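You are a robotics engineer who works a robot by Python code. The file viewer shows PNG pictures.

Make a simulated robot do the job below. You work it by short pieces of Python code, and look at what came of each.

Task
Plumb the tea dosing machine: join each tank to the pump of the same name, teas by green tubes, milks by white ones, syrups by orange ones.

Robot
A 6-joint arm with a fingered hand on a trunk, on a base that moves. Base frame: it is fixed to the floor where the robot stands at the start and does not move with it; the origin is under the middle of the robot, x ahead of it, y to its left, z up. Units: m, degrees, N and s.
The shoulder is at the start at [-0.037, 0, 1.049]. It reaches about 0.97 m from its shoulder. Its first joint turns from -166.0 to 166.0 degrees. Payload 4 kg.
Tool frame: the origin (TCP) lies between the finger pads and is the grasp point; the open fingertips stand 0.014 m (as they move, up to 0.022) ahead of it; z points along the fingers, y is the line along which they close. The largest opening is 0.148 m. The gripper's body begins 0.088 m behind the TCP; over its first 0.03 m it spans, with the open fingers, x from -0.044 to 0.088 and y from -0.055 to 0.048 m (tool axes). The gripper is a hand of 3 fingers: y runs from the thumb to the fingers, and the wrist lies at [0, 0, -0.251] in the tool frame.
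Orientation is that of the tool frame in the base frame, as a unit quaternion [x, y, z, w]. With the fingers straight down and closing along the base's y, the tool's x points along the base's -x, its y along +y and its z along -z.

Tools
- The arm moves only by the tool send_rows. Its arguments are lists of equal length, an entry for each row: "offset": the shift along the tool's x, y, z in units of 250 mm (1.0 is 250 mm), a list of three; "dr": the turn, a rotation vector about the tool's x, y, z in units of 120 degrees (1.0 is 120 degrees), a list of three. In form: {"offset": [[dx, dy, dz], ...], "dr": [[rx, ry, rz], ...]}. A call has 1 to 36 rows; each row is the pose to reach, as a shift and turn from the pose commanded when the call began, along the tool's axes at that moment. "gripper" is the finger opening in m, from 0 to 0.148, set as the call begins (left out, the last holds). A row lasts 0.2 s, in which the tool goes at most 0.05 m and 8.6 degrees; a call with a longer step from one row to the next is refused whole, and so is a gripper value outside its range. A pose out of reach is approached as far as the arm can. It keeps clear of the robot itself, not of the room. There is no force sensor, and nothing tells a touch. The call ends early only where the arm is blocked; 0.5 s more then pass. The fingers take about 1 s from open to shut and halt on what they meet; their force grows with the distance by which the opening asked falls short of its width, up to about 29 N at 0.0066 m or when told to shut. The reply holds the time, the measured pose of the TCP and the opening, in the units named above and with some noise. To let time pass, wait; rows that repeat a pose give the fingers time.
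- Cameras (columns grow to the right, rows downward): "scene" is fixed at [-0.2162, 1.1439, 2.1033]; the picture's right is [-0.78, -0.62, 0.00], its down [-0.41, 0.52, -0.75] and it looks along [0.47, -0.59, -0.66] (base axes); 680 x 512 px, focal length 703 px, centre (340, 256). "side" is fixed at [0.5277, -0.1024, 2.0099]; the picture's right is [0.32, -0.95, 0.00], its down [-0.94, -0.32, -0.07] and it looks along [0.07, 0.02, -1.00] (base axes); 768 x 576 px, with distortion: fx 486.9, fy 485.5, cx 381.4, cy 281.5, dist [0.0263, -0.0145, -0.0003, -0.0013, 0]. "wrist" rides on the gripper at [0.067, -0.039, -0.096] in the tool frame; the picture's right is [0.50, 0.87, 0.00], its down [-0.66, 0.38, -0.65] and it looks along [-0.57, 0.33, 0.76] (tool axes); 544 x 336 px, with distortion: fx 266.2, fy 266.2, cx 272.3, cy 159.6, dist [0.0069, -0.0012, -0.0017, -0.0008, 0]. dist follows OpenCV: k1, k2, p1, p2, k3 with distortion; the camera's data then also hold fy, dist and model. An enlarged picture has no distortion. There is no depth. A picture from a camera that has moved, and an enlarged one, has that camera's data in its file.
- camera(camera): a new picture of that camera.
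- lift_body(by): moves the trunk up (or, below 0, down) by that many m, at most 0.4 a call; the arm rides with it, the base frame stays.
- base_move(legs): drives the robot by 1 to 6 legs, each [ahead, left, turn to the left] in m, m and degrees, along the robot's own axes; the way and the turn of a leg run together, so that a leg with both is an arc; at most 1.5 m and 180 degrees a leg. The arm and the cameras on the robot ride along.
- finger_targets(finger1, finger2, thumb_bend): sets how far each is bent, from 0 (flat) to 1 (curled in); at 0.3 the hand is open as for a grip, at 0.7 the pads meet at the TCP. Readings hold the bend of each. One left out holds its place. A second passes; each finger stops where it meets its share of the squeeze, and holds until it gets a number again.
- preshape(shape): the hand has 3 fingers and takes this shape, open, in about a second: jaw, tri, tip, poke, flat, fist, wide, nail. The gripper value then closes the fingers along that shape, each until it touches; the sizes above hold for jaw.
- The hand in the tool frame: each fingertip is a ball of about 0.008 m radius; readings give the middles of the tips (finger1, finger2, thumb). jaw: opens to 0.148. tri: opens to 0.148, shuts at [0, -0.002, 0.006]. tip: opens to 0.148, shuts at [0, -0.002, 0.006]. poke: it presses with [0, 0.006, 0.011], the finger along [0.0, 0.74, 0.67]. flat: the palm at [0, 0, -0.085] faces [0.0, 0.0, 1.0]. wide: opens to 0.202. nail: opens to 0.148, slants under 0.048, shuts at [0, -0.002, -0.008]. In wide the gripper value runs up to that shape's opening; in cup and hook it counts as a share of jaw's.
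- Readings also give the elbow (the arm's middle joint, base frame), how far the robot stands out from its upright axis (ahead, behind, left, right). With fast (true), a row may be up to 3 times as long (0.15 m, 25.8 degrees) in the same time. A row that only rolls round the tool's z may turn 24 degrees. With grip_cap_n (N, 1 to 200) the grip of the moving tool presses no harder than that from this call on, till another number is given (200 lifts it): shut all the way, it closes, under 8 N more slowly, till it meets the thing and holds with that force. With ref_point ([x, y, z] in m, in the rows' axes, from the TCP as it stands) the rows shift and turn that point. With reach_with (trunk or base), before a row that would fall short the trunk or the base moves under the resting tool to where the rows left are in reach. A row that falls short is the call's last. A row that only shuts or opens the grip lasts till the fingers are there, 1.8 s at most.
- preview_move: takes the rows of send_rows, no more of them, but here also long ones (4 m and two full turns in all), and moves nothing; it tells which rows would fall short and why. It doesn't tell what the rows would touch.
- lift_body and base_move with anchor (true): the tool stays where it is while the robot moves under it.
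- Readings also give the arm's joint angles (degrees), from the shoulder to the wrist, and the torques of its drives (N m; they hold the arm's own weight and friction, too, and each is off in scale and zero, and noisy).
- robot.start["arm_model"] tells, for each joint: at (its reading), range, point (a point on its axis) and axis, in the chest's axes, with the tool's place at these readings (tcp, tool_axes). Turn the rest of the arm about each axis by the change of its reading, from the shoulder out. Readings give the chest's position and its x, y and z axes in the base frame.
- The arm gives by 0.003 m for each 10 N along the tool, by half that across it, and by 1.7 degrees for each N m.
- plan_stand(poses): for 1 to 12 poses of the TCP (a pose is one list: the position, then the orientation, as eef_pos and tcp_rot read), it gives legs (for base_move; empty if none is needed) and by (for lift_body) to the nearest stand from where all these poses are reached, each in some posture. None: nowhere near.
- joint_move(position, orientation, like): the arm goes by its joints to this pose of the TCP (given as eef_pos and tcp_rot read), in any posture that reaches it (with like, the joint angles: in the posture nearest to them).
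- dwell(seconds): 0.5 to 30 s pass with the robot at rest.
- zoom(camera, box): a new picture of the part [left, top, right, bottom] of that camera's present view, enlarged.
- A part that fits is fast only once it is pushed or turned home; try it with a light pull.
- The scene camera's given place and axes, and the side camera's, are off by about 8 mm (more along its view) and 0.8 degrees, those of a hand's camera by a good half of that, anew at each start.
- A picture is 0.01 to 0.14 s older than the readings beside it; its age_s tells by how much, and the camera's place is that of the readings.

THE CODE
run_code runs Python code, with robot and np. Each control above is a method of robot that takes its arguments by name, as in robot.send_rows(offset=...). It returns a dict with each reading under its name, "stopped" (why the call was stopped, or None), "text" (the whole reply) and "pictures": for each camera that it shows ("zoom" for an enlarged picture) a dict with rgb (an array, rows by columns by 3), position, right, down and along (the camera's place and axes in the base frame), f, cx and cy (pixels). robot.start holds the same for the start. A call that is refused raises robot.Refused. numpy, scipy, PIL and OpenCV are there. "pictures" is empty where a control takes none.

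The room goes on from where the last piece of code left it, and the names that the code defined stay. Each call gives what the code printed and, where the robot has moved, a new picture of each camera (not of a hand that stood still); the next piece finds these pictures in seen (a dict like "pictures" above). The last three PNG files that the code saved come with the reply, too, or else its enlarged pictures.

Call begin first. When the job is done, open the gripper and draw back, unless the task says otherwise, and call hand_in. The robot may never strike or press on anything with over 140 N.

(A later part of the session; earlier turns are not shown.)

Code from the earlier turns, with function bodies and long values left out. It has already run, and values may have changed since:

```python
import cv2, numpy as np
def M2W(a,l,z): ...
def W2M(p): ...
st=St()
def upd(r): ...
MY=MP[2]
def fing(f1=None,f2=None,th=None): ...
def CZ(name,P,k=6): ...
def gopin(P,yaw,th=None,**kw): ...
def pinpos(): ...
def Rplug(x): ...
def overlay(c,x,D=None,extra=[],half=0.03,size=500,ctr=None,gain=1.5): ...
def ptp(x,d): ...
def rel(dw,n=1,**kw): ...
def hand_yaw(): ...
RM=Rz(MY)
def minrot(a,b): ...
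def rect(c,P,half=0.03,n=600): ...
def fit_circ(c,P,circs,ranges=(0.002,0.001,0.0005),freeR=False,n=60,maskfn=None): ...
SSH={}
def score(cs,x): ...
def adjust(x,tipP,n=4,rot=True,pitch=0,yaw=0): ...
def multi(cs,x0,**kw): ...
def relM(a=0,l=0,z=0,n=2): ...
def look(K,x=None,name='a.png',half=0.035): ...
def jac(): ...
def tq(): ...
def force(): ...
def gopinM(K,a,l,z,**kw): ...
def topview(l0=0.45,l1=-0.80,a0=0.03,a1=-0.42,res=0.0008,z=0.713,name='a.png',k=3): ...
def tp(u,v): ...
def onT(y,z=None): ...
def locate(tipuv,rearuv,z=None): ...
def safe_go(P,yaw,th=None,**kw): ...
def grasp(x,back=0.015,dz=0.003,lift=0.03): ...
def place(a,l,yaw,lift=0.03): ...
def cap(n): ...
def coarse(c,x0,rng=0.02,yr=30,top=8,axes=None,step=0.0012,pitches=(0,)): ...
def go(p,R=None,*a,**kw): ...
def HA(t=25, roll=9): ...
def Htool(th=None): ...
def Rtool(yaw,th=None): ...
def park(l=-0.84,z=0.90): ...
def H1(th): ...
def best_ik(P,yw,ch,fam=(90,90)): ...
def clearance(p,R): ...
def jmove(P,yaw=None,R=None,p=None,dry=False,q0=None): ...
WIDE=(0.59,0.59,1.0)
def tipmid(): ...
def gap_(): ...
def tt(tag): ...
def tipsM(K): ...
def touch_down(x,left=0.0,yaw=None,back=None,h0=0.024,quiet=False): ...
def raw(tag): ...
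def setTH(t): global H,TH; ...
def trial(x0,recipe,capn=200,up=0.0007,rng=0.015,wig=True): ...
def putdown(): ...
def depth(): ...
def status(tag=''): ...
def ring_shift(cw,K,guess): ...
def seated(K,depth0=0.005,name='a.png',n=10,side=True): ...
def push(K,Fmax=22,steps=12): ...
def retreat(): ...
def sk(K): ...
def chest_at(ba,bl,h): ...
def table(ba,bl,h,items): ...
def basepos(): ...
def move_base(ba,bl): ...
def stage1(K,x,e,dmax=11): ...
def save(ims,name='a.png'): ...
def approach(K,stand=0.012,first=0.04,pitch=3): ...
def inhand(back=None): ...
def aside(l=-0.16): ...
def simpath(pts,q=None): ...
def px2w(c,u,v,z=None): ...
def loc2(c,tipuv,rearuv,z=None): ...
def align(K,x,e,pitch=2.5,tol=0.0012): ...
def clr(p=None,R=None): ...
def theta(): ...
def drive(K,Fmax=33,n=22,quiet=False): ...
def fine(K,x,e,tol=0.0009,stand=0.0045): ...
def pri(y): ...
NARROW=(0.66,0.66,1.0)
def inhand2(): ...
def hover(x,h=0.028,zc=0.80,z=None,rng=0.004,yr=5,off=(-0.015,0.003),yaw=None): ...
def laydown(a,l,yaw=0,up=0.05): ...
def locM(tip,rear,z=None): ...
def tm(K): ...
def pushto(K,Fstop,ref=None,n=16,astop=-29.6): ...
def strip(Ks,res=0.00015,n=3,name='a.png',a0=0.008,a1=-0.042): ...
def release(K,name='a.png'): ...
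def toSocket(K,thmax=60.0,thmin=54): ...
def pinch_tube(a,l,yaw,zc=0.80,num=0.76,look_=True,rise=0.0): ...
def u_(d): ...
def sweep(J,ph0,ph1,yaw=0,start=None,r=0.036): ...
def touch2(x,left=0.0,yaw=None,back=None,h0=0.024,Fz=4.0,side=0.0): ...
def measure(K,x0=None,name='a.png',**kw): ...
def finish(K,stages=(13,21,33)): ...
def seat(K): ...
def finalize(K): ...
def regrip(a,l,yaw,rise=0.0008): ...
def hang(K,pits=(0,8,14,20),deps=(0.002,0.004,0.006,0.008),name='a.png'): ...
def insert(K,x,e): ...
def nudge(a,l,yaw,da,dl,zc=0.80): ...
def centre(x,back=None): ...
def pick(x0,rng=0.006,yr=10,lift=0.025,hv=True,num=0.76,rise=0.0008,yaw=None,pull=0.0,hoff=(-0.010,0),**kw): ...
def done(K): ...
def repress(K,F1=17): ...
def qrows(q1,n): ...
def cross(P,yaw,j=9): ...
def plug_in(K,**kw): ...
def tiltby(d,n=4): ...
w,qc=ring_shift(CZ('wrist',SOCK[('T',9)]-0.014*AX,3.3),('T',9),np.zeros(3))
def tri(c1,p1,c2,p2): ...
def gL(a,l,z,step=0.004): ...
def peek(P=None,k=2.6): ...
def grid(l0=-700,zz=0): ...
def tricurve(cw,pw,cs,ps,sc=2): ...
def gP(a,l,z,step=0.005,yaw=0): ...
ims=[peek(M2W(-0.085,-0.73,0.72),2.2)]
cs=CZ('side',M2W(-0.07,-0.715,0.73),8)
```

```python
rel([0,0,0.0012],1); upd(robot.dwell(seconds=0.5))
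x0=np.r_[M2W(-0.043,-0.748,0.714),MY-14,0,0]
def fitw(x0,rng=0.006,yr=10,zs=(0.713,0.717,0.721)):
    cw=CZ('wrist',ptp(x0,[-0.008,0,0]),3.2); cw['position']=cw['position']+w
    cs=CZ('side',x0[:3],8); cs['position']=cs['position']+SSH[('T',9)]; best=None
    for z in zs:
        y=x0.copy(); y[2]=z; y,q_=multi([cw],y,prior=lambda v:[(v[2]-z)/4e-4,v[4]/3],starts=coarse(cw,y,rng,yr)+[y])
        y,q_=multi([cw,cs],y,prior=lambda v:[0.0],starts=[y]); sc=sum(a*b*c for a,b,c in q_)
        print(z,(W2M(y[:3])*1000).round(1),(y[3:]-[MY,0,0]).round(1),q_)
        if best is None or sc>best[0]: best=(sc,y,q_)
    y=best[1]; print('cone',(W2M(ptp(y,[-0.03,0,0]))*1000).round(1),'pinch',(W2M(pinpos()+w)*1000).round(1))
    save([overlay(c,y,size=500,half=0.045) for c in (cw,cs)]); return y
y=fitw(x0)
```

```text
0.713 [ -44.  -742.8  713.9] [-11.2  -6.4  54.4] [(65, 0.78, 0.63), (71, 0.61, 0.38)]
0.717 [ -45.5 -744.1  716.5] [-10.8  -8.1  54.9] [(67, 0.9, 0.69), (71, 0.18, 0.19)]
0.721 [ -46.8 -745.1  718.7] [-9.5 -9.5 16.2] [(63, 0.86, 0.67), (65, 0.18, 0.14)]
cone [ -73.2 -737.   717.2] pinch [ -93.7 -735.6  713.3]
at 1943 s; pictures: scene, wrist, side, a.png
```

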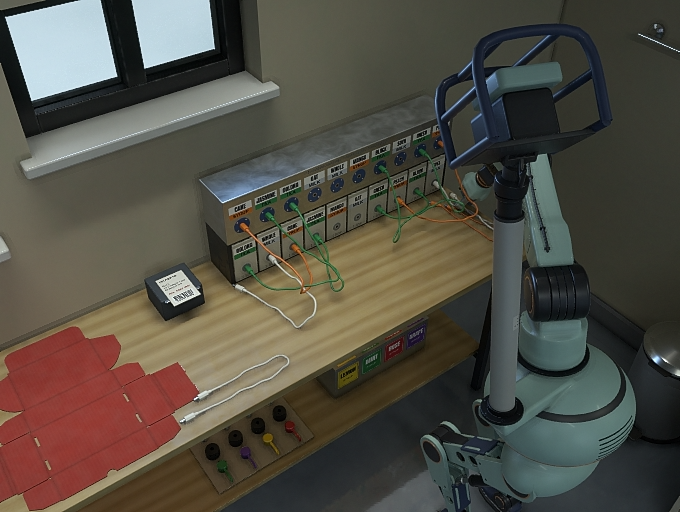

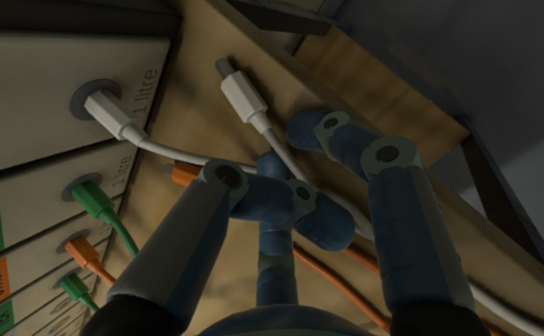

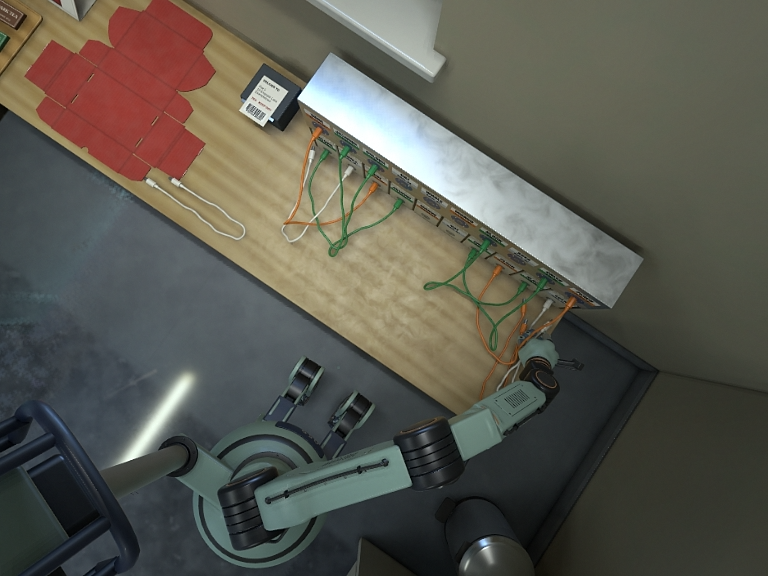

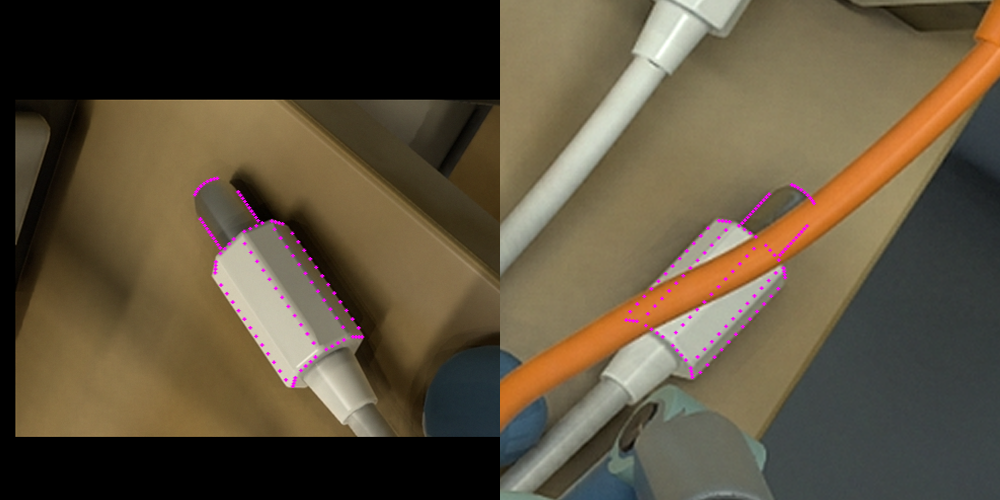

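```python
fing(*NARROW); gP(-80,-736,716,0.003,yaw=-10); upd(robot.dwell(seconds=0.5)); tt('adv'); print(force())
y=fitw(y,zs=(0.7135,0.717))
```

```text
adv [  1.2 -12.8   0.9  -0.2  13.4   1.1] gap 26.2 [0.66, 0.66, 1.0]
[1.6 0.2 0.5]
0.7135 [ -47.1 -740.5  713.3] [-23.4 -13.8  47.1] [(65, 0.58, 0.49), (63, 0.29, 0.24)]
0.717 [ -48.7 -741.8  715.9] [-23.1 -14.1  45.3] [(65, 0.66, 0.5), (63, 0.11, 0.16)]
cone [ -73.8 -729.   720.4] pinch [ -79.2 -735.7  713.5]
at 1947 s; pictures: scene, wrist, side, a.png
```

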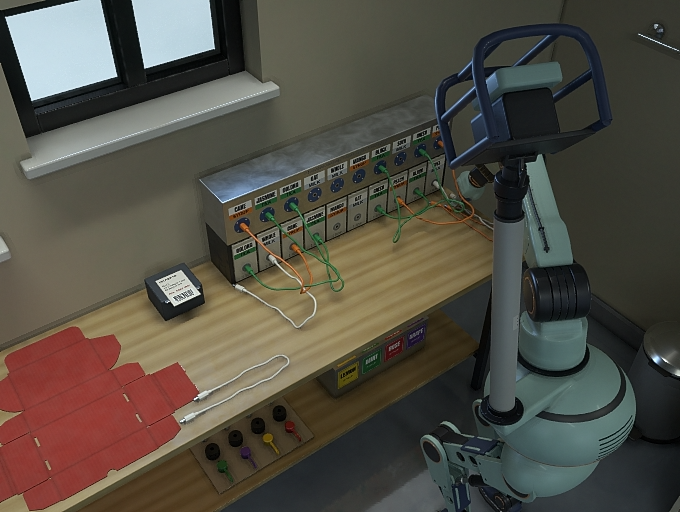

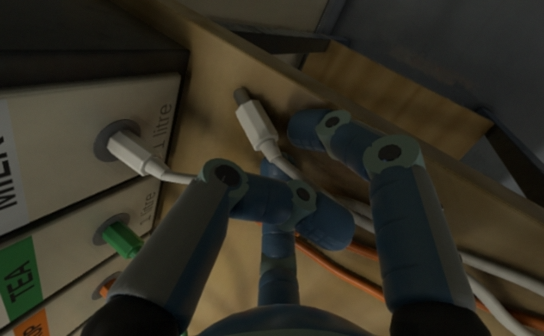

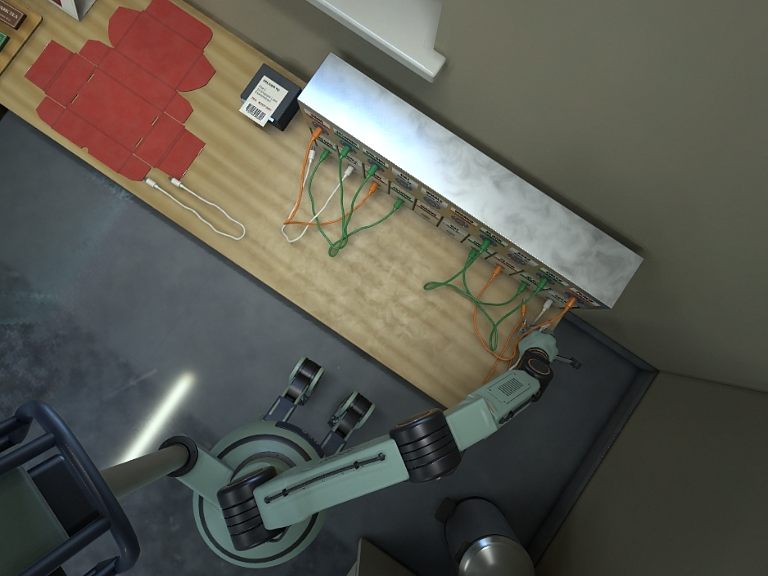

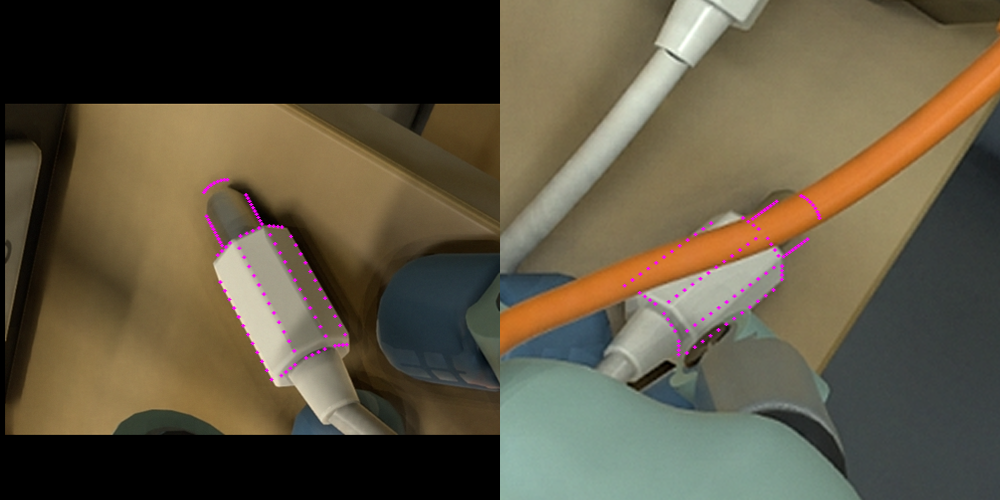

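```python
relM(2,1,8,n=4); upd(robot.dwell(seconds=0.5)); tt('up'); print(force(),(W2M(pinpos()+w)*1000).round(1))
def fit2(x0,pits=(-30,-20,-10,0),yaws=(-8,0,8)):
    cw=CZ('wrist',ptp(x0,[-0.008,0,0]),3.2); cw['position']=cw['position']+w
    cs=CZ('side',x0[:3],8); cs['position']=cs['position']+SSH[('T',9)]; starts=[]
    for dy in yaws:
        y=x0.copy(); y[3]+=dy; starts+=coarse(cw,y,rng=0.006,yr=0,top=2,step=0.001,pitches=pits)
    y,q_=multi([cw],x0,prior=lambda v:[(v[2]-x0[2])/0.002],starts=starts)
    print((W2M(y[:3])*1000).round(1),(y[3:]-[MY,0,0]).round(1),q_,'cone',(W2M(ptp(y,[-0.03,0,0]))*1000).round(1),'pinch',(W2M(pinpos()+w)*1000).round(1))
    save([overlay(c,y,size=500,half=0.045) for c in (cw,cs)]); return y
y[2]=0.7145; y=fit2(y)
```

```text
up [  0.1 -13.6  -0.9  -0.9  13.2  -0.2] gap 26.8 [0.66, 0.66, 1.0]
[ 0.8 -0.3  1.3] [ -78.1 -733.4  722.1]
[ -52.8 -742.4  718.2] [-17.  -27.5  66.2] [(56, 0.82, 0.6)] cone [ -78.3 -734.7  732.1] pinch [ -78.1 -733.4  722.1]
at 1948 s; pictures: scene, wrist, side, a.png
```

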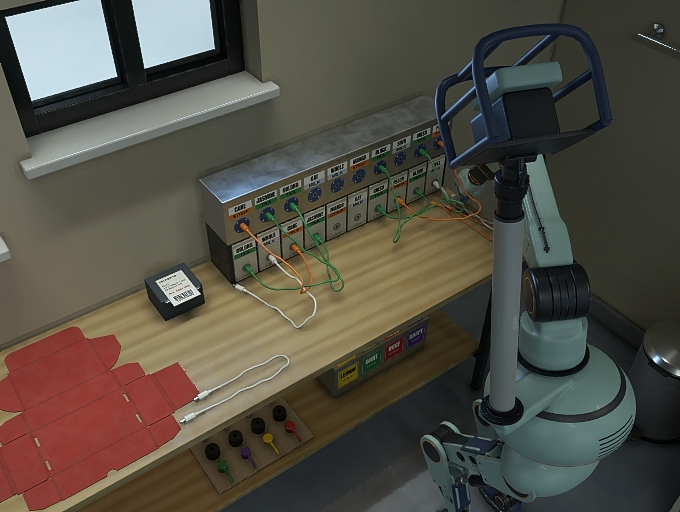

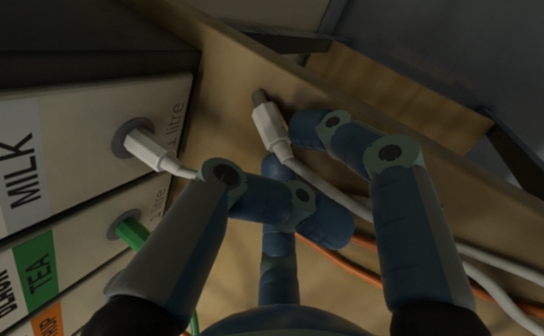

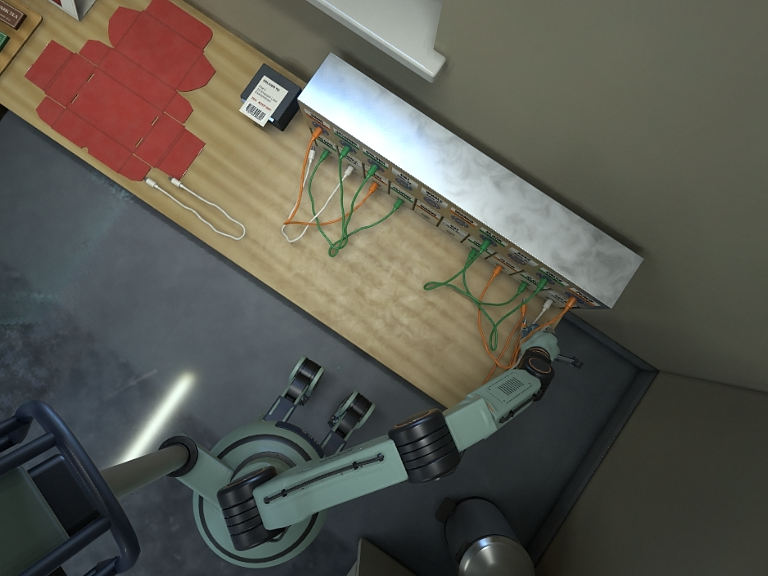

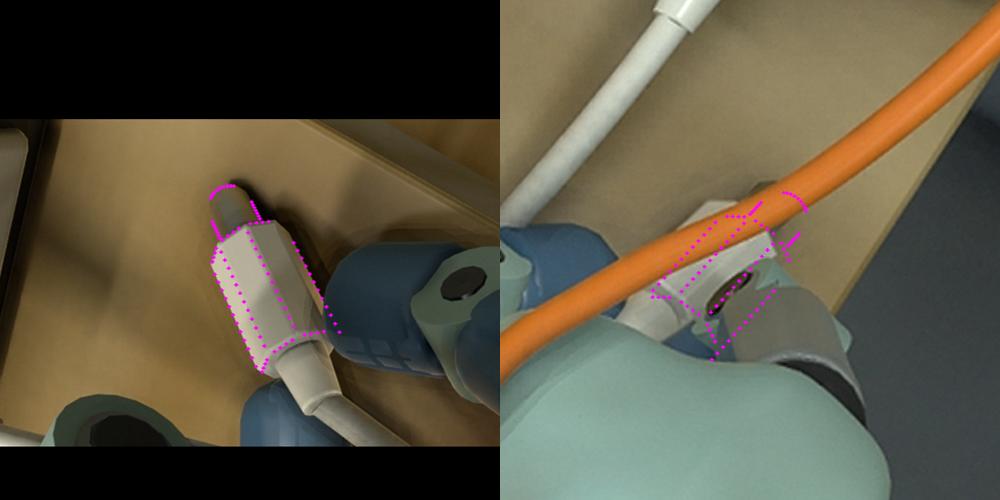

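```python
print(st.q); P=pinpos(); gopin(P+RM@np.array([-0.001,0.0,0.002]),MY-15,step=0.003); upd(robot.dwell(seconds=0.5)); tt('pre')
fing(0.76,0.76); tt('shut'); upd(robot.dwell(seconds=0.5)); st.ims=[]; x=inhand(); print(st.q)
```

```text
[ 32.8  54.5  72.   53.8  21.1 111.9]
pre [  0.1 -13.6  -0.9  -0.9  13.2  -0.2] gap 26.8 [0.66, 0.66, 1.0]
shut [ 5.8 -7.1  9.   5.8  8.6  7.4] gap 15.8 [0.72, 0.71, 1.0]
in hand: yaw 1.0 pitch -13.5 roll 15.3 tips in plug [-27.3   1.2  -7. ] gap 15.8 [(59, 0.86, 0.68)]
[ 32.   53.5  73.9  53.2  17.6 117.3]
at 1951 s; pictures: scene, wrist, side, a.png
```

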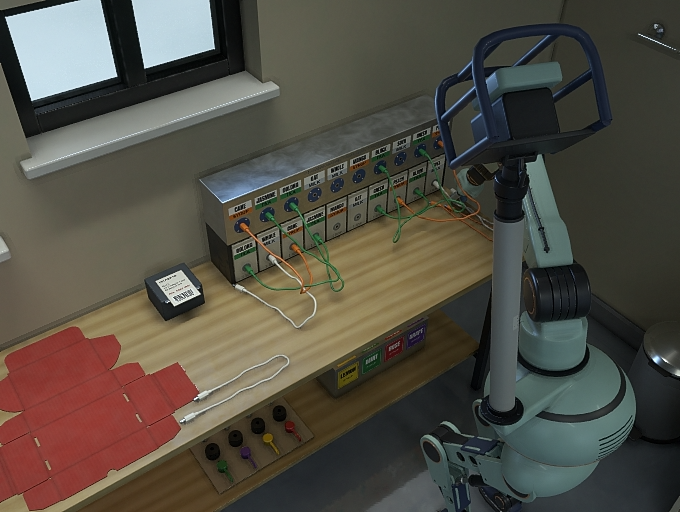

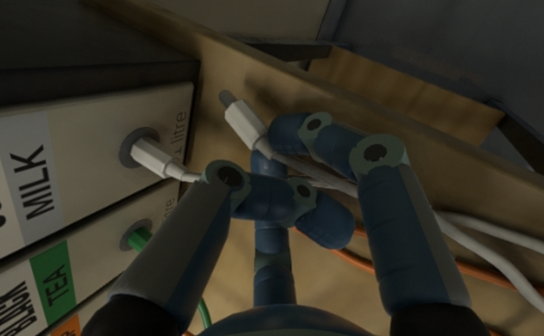

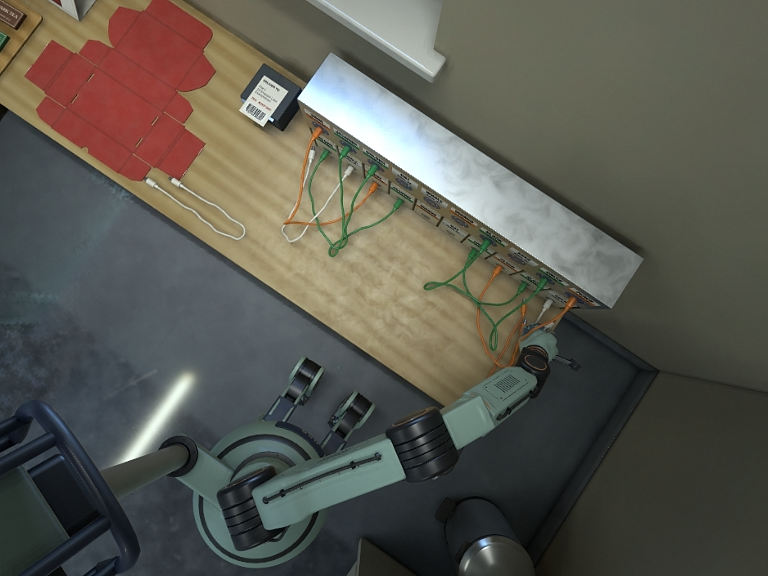

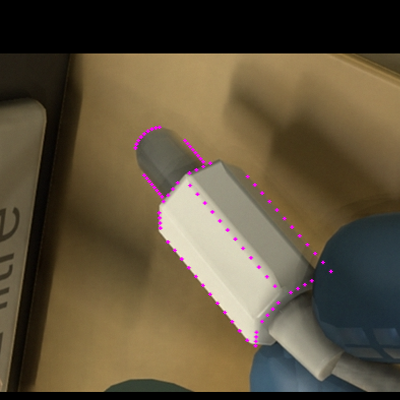

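```python
gP(-95,-745,745,0.006,yaw=-8); tt('a'); gP(-120,-790,790,0.01,yaw=0); upd(robot.dwell(seconds=0.5)); tt('b'); print(force())
st.ims=[]; x=inhand()
cs=CZ('side',x[:3],8); cs['position']=cs['position']+SSH[('T',9)]; save(st.ims+[overlay(cs,x,size=400,half=0.05)])
```

```text
a [ 5.8 -7.1  9.   5.8  8.6  7.4] gap 15.8 [0.72, 0.71, 1.0]
b [ 4.6 -6.1  8.3  5.8  8.6  7.4] gap 14.8 [0.72, 0.71, 1.0]
[-0.2 -0.4  2.1]
in hand: yaw -1.3 pitch -14.0 roll 13.3 tips in plug [-28.8   1.6 -10.1] gap 14.8 [(63, 0.98, 0.75)]
at 1956 s; pictures: scene, wrist, side, a.png
```

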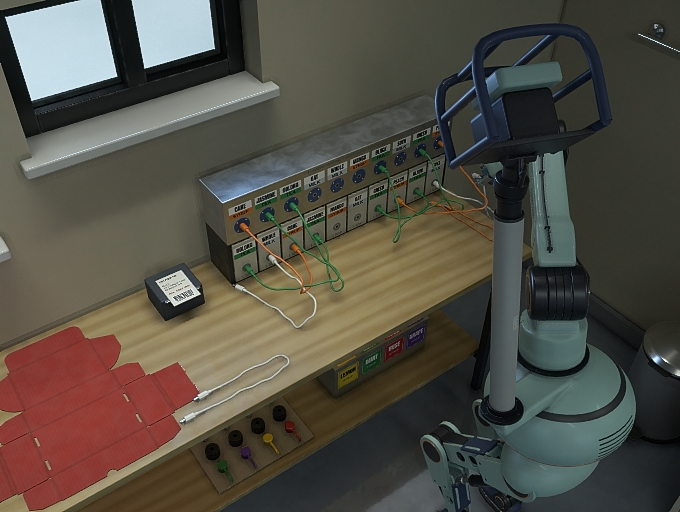

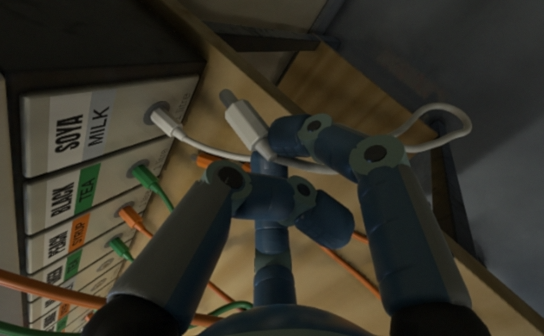

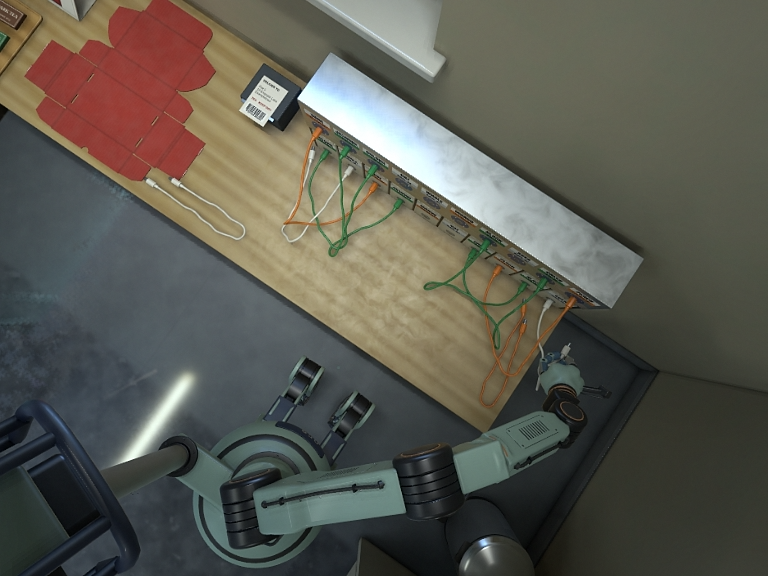

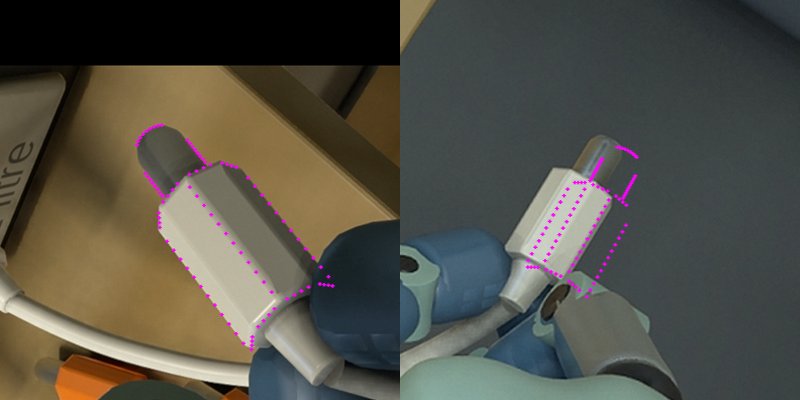

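```python
m=tipmid(); cw=CZ('wrist',ptp(x,[-0.006,0,0]),3.6); cs=CZ('side',x[:3],8); cs['position']=cs['position']+SSH[('T',9)]-w
d=x[:3]-cw['position']; d/=np.linalg.norm(d)
x2,q_=multi([cw,cs],x,starts=[x+np.r_[d*t,0,0,0] for t in np.arange(0,0.0101,0.00125)],ranges=(0.001,0.0008,0.0005,0.0005))
print('yaw',round(x2[3]-hand_yaw(),1),'pitch',round(x2[4],1),'tips in plug',(Rplug([0,0,0,x2[3],x2[4],0]).T@(m-x2[:3])*1000).round(1),q_)
save([overlay(c,x2,size=500,half=0.04) for c in (cw,cs)]); c=CZ('scene',x2[:3],6); save([c['rgb']],'b.png')
```

```text
yaw -2.6 pitch -11.2 tips in plug [-32.3  -1.8  -4.5] [(61, 0.69, 0.64), (66, 0.94, 0.68)]
at 1956 s; pictures: a.png, b.png
```

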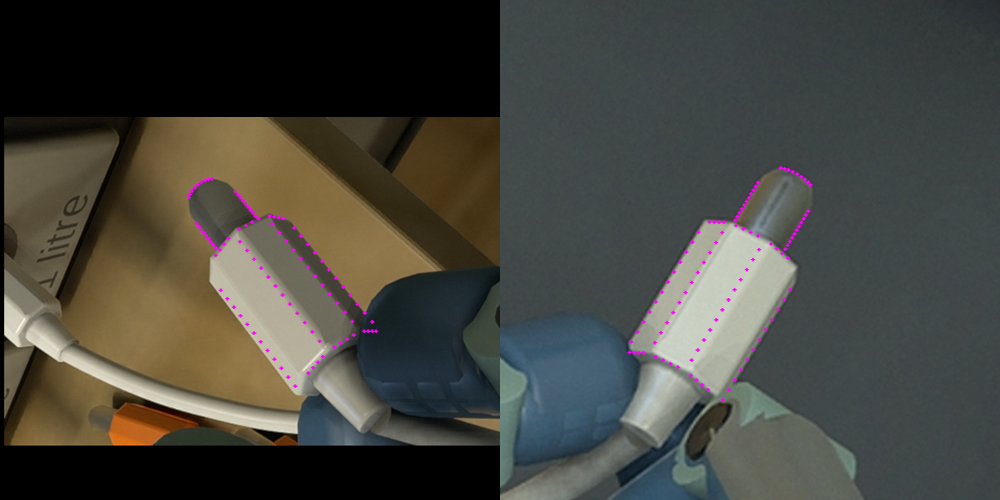

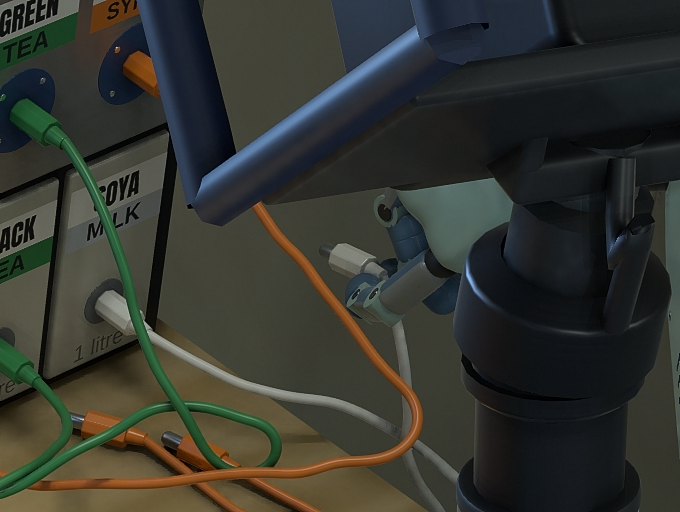

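```python
pts=[(-0.19,-0.785,0.87,5),(-0.26,-0.72,0.88,20),(-0.27,-0.60,0.85,40),(-0.235,-0.52,0.78,55)]
simpath(pts+[(-0.225,-0.51,0.715,55)])
for p_ in pts[:3]:
    gopin(M2W(*p_[:3]),MY+p_[3],step=0.012,astep=3); print(gap_(),force())
st.ims=[]; x=inhand()
```

```text
(-0.19, -0.785, 0.87, 5) [48. 37. 83. 53. 43. 92.] 0.0 min|J6| 37 clear 0.179
(-0.26, -0.72, 0.88, 20) [51. 28. 99. 56. 49. 71.] 0.0 min|J6| 44 clear 0.23
(-0.27, -0.6, 0.85, 40) [ 43.  25. 110.  58.  49.  54.] 0.0 min|J6| 49 clear 0.216
(-0.235, -0.52, 0.78, 55) [ 32.  34. 107.  60.  46.  45.] 0.0 min|J6| 46 clear 0.165
(-0.225, -0.51, 0.715, 55) [ 30.  42. 104.  66.  42.  38.] 0.0 min|J6| 42 clear 0.155
14.8 [ 0.9  0.  -0.3]
7.5 [ 2.6  1.5 -3. ]
7.5 [ 3.8  4.  -6.6]
in hand: yaw 14.1 pitch 20.5 roll -1.6 tips in plug [-28.1  -0.3   4.1] gap 7.5 [(74, 0.34, 0.28)]
at 1963 s; pictures: scene, wrist, side, a.png
```

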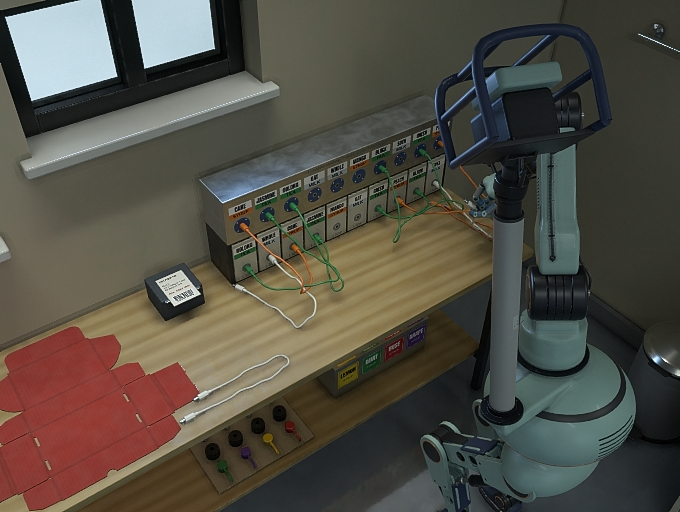

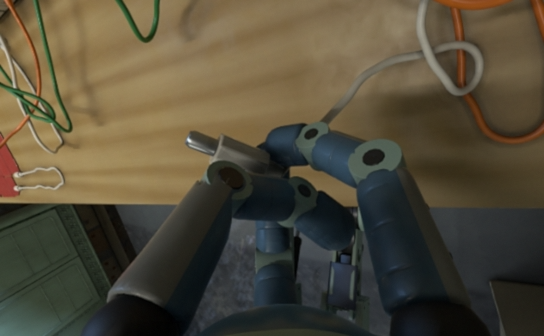

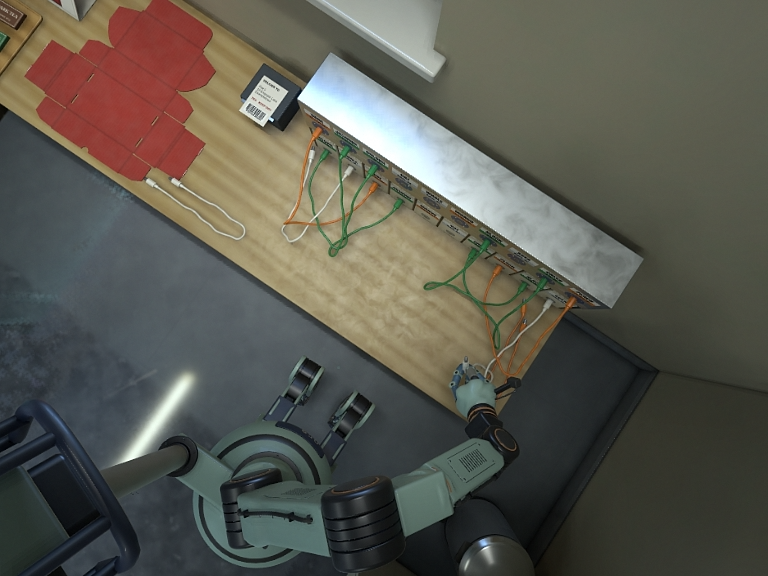

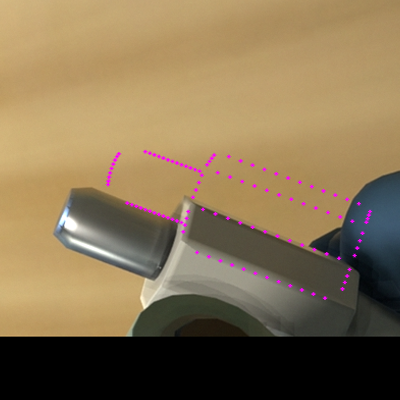

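```python
gopin(M2W(-0.25,-0.555,0.78),MY+50,step=0.012,astep=3); gopin(M2W(-0.245,-0.545,0.722),MY+55,step=0.008,astep=3); upd(robot.dwell(seconds=0.5)); tt('low')
ims=[CZ('wrist',pinpos(),1.3)['rgb']]
fing(0.68,0.68,1.0); fing(*WIDE); ims.append(CZ('wrist',pinpos(),1.3)['rgb']); save(ims)
```

```text
low [-4.1  7.7  8.1  5.6 -8.1 21.5] gap 22.9 [0.76, 0.81, 1.0]
at 1970 s; pictures: scene, wrist, side, a.png
```

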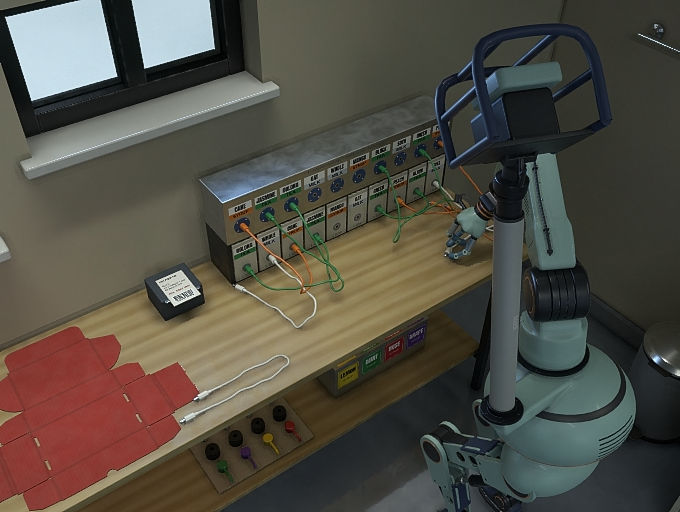

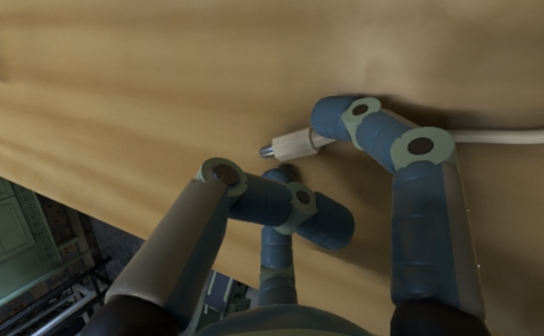

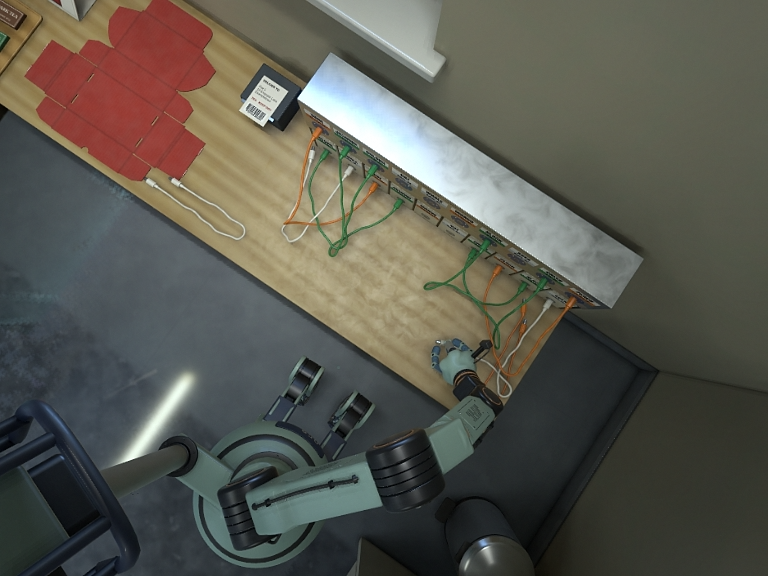

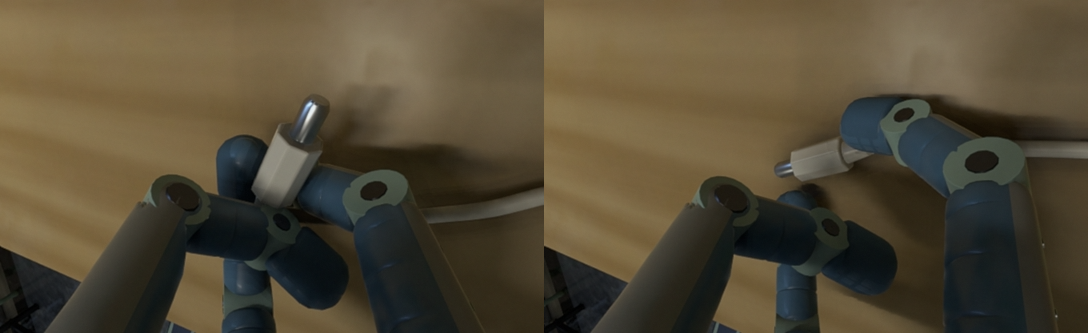

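```python
rel([0,0,0.06],5); gopin(M2W(-0.30,-0.60,0.90),MY+50)
gopin(M2W(-0.33,-0.72,0.95),MY+20)
topview(-0.38,-0.82,0.06,-0.40,0.0005,name='a.png'); strip([('P',6),('P',8),('P',9),('T',6),('T',7),('T',8),('T',9)],name='b.png');
```

```text
at 1975 s; pictures: scene, wrist, side, a.png, b.png
```

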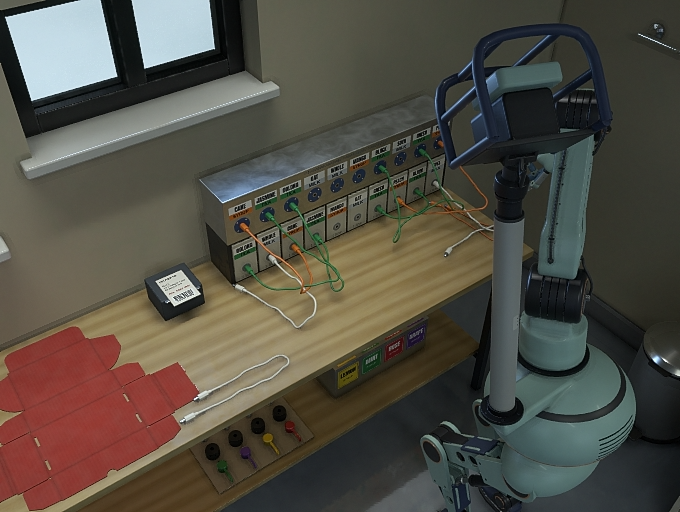

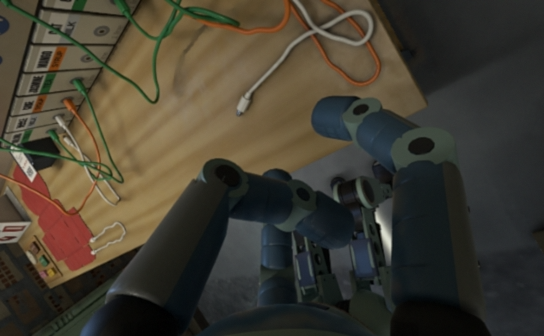

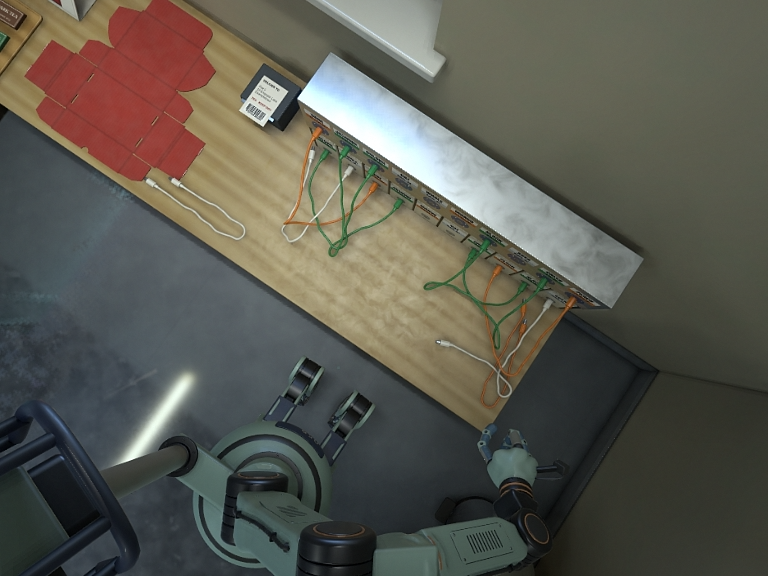

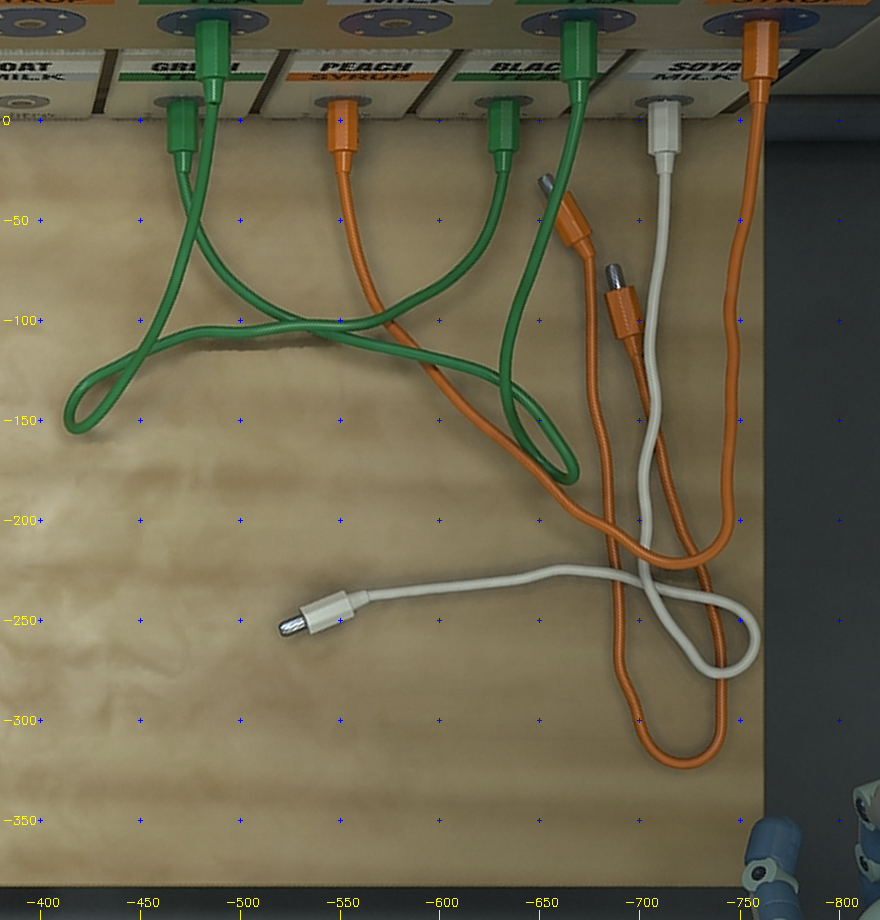

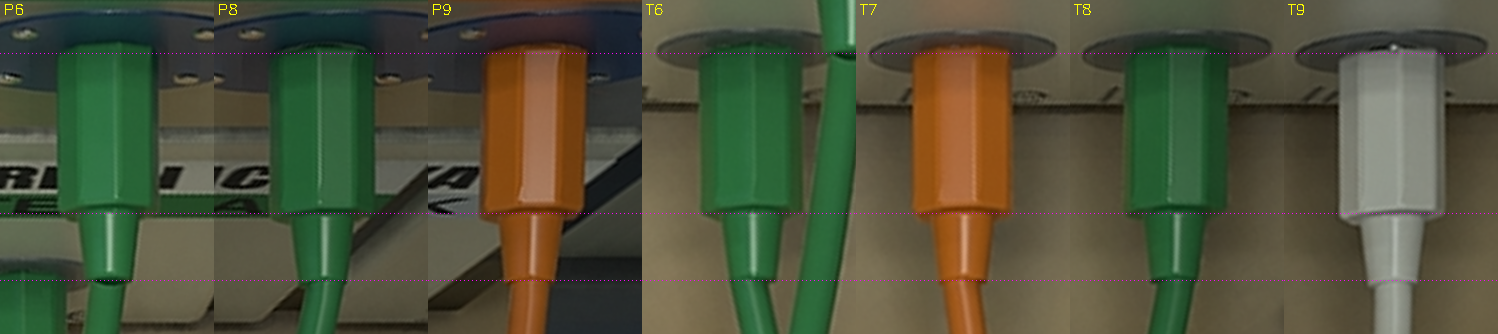

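```python
x=locate((280,630),(352,602)); xg=x.copy(); save(st.ims)
simpath([(-0.27,-0.60,0.88,60),(-0.24,-0.56,0.82,113),(-0.24,-0.56,0.713,113),(-0.24,-0.56,0.80,100),(-0.24,-0.56,0.88,50),(-0.18,-0.55,0.92,0),(-0.10,-0.546,0.91,0),(-0.03,-0.546,0.905,0)])
```

```text
side [-0.2503 -0.5319  0.713 ] [112.3  -0.2  -1.1] [(73, 0.75, 0.69)]
(-0.27, -0.6, 0.88, 60) [43. 27. 99. 45. 63. 50.] 0.0 min|J6| 58 clear 0.195
(-0.24, -0.56, 0.82, 113) [30. 45. 74. 24. 82. 26.] 0.0 min|J6| 66 clear 0.146
(-0.24, -0.56, 0.713, 113) [30. 55. 71. 25. 74. 23.] 0.0 min|J6| 74 clear 0.146
(-0.24, -0.56, 0.8, 100) [32. 44. 80. 30. 75. 32.] 0.0 min|J6| 74 clear 0.145
(-0.24, -0.56, 0.88, 50) [ 37.  24. 105.  51.  54.  58.] 0.0 min|J6| 54 clear 0.175
(-0.18, -0.55, 0.92, 0) [ 25.  13. 112.  52.  21. 111.] 0.0 min|J6| 21 clear 0.169
(-0.1, -0.546, 0.91, 0) [ 20.  23.  97.  39.  23. 129.] 0.0 min|J6| 21 clear 0.089
(-0.03, -0.546, 0.905, 0) [ 18.  32.  81.  27.  28. 142.] 0.0 min|J6| 23 clear 0.019
at 1975 s; pictures: a.png
```

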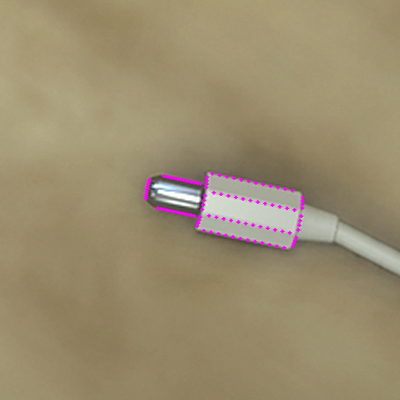

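```python
gopin(M2W(-0.27,-0.60,0.90),MY+60); gopin(M2W(-0.24,-0.565,0.84),xg[3])
x=pick(xg,lift=0.03,rng=0.007,yr=8)
```

```text
wrist [-0.2487 -0.535   0.7129] [113.7  -1.1  40.5] [(67, 0.82, 0.68)] d [-3.5 -0.3 -0.1] q [30.4 53.3 70.3 24.9 76.6 24.2]
  down 4 [-0.7 -0.8  0.2] [  1.  -13.3   1.1   1.7  14.1   1.7] [ 0.2  1.3 -4.7] from [  0.9 -13.1  -0.6  -0.7  13.1   0.2]
  centre [ 2.4 -0.6 -0.2] yaw 0.7 [(71, 0.77, 0.72)]
  centre [ 0.3 -0.1  0.4] yaw 1.2 [(71, 0.99, 0.74)]
shut [ 6.1 -8.6  6.4  6.4  9.5  6.5] gap 18.1 [0.71, 0.71, 1.0]
lifted [ 6.1 -8.6  6.4  6.4  9.5  6.5] gap 18.1 [0.71, 0.71, 1.0]
in hand: yaw -4.0 pitch -4.0 roll 0.6 tips in plug [-29.5   3.   -1.7] gap 18.1 [(63, 1.0, 0.76)]
at 1994 s; pictures: scene, wrist, side, a.png
```

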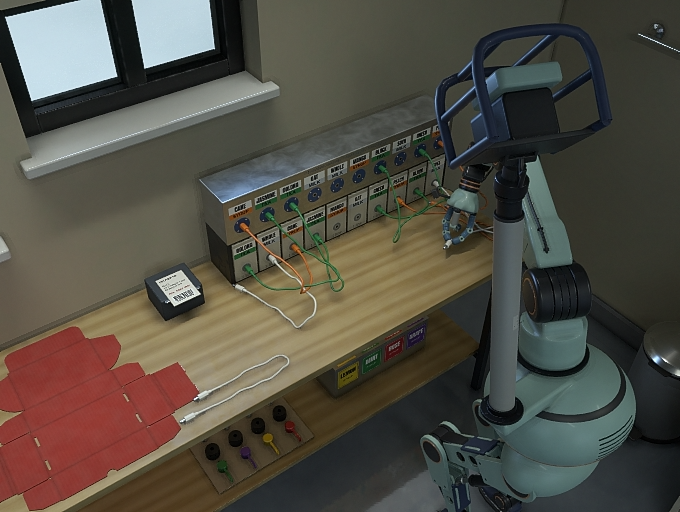

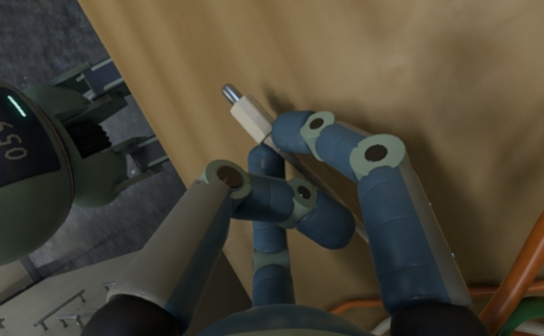

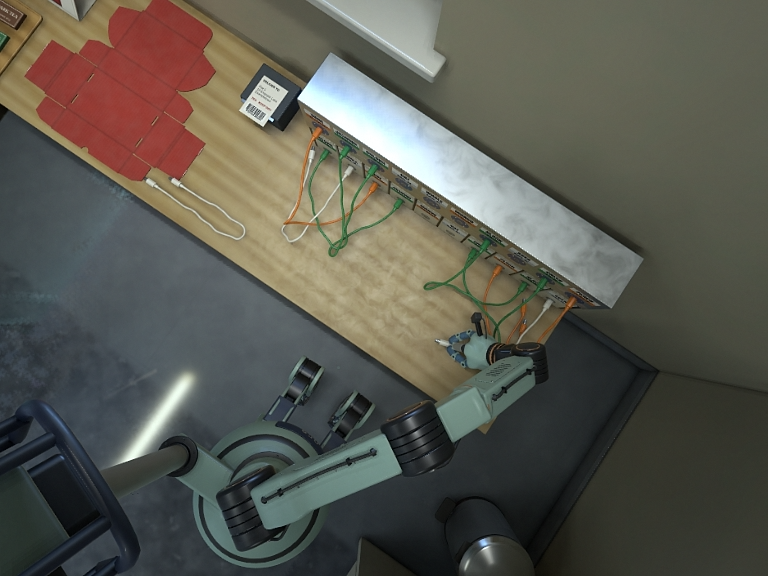

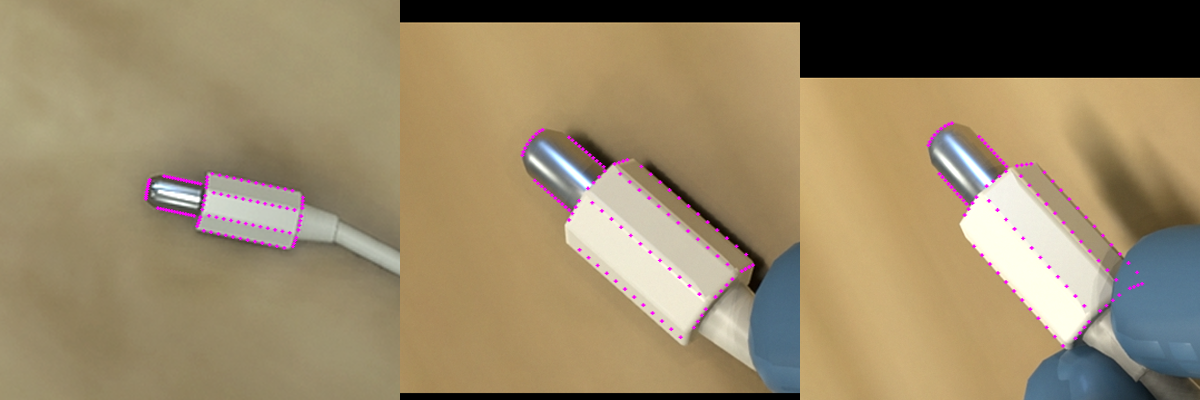

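```python
for p_ in [(-0.25,-0.58,0.81,85),(-0.25,-0.60,0.88,45),(-0.20,-0.58,0.915,10),(-0.15,-0.555,0.915,2)]:
    gopin(M2W(*p_[:3]),MY+p_[3],step=0.012,astep=4); print(gap_())
upd(robot.dwell(seconds=0.5)); st.ims=[]; x=inhand()
c=CZ('scene',M2W(-0.14,-0.62,0.80),3.5); save([c['rgb']],'b.png')
```

```text
18.1
18.0
16.5
16.5
in hand: yaw -1.7 pitch -10.7 roll -16.5 tips in plug [-29.5   2.5  -0.4] gap 16.5 [(59, 0.92, 0.75)]
at 2003 s; pictures: scene, wrist, side, a.png, b.png
```

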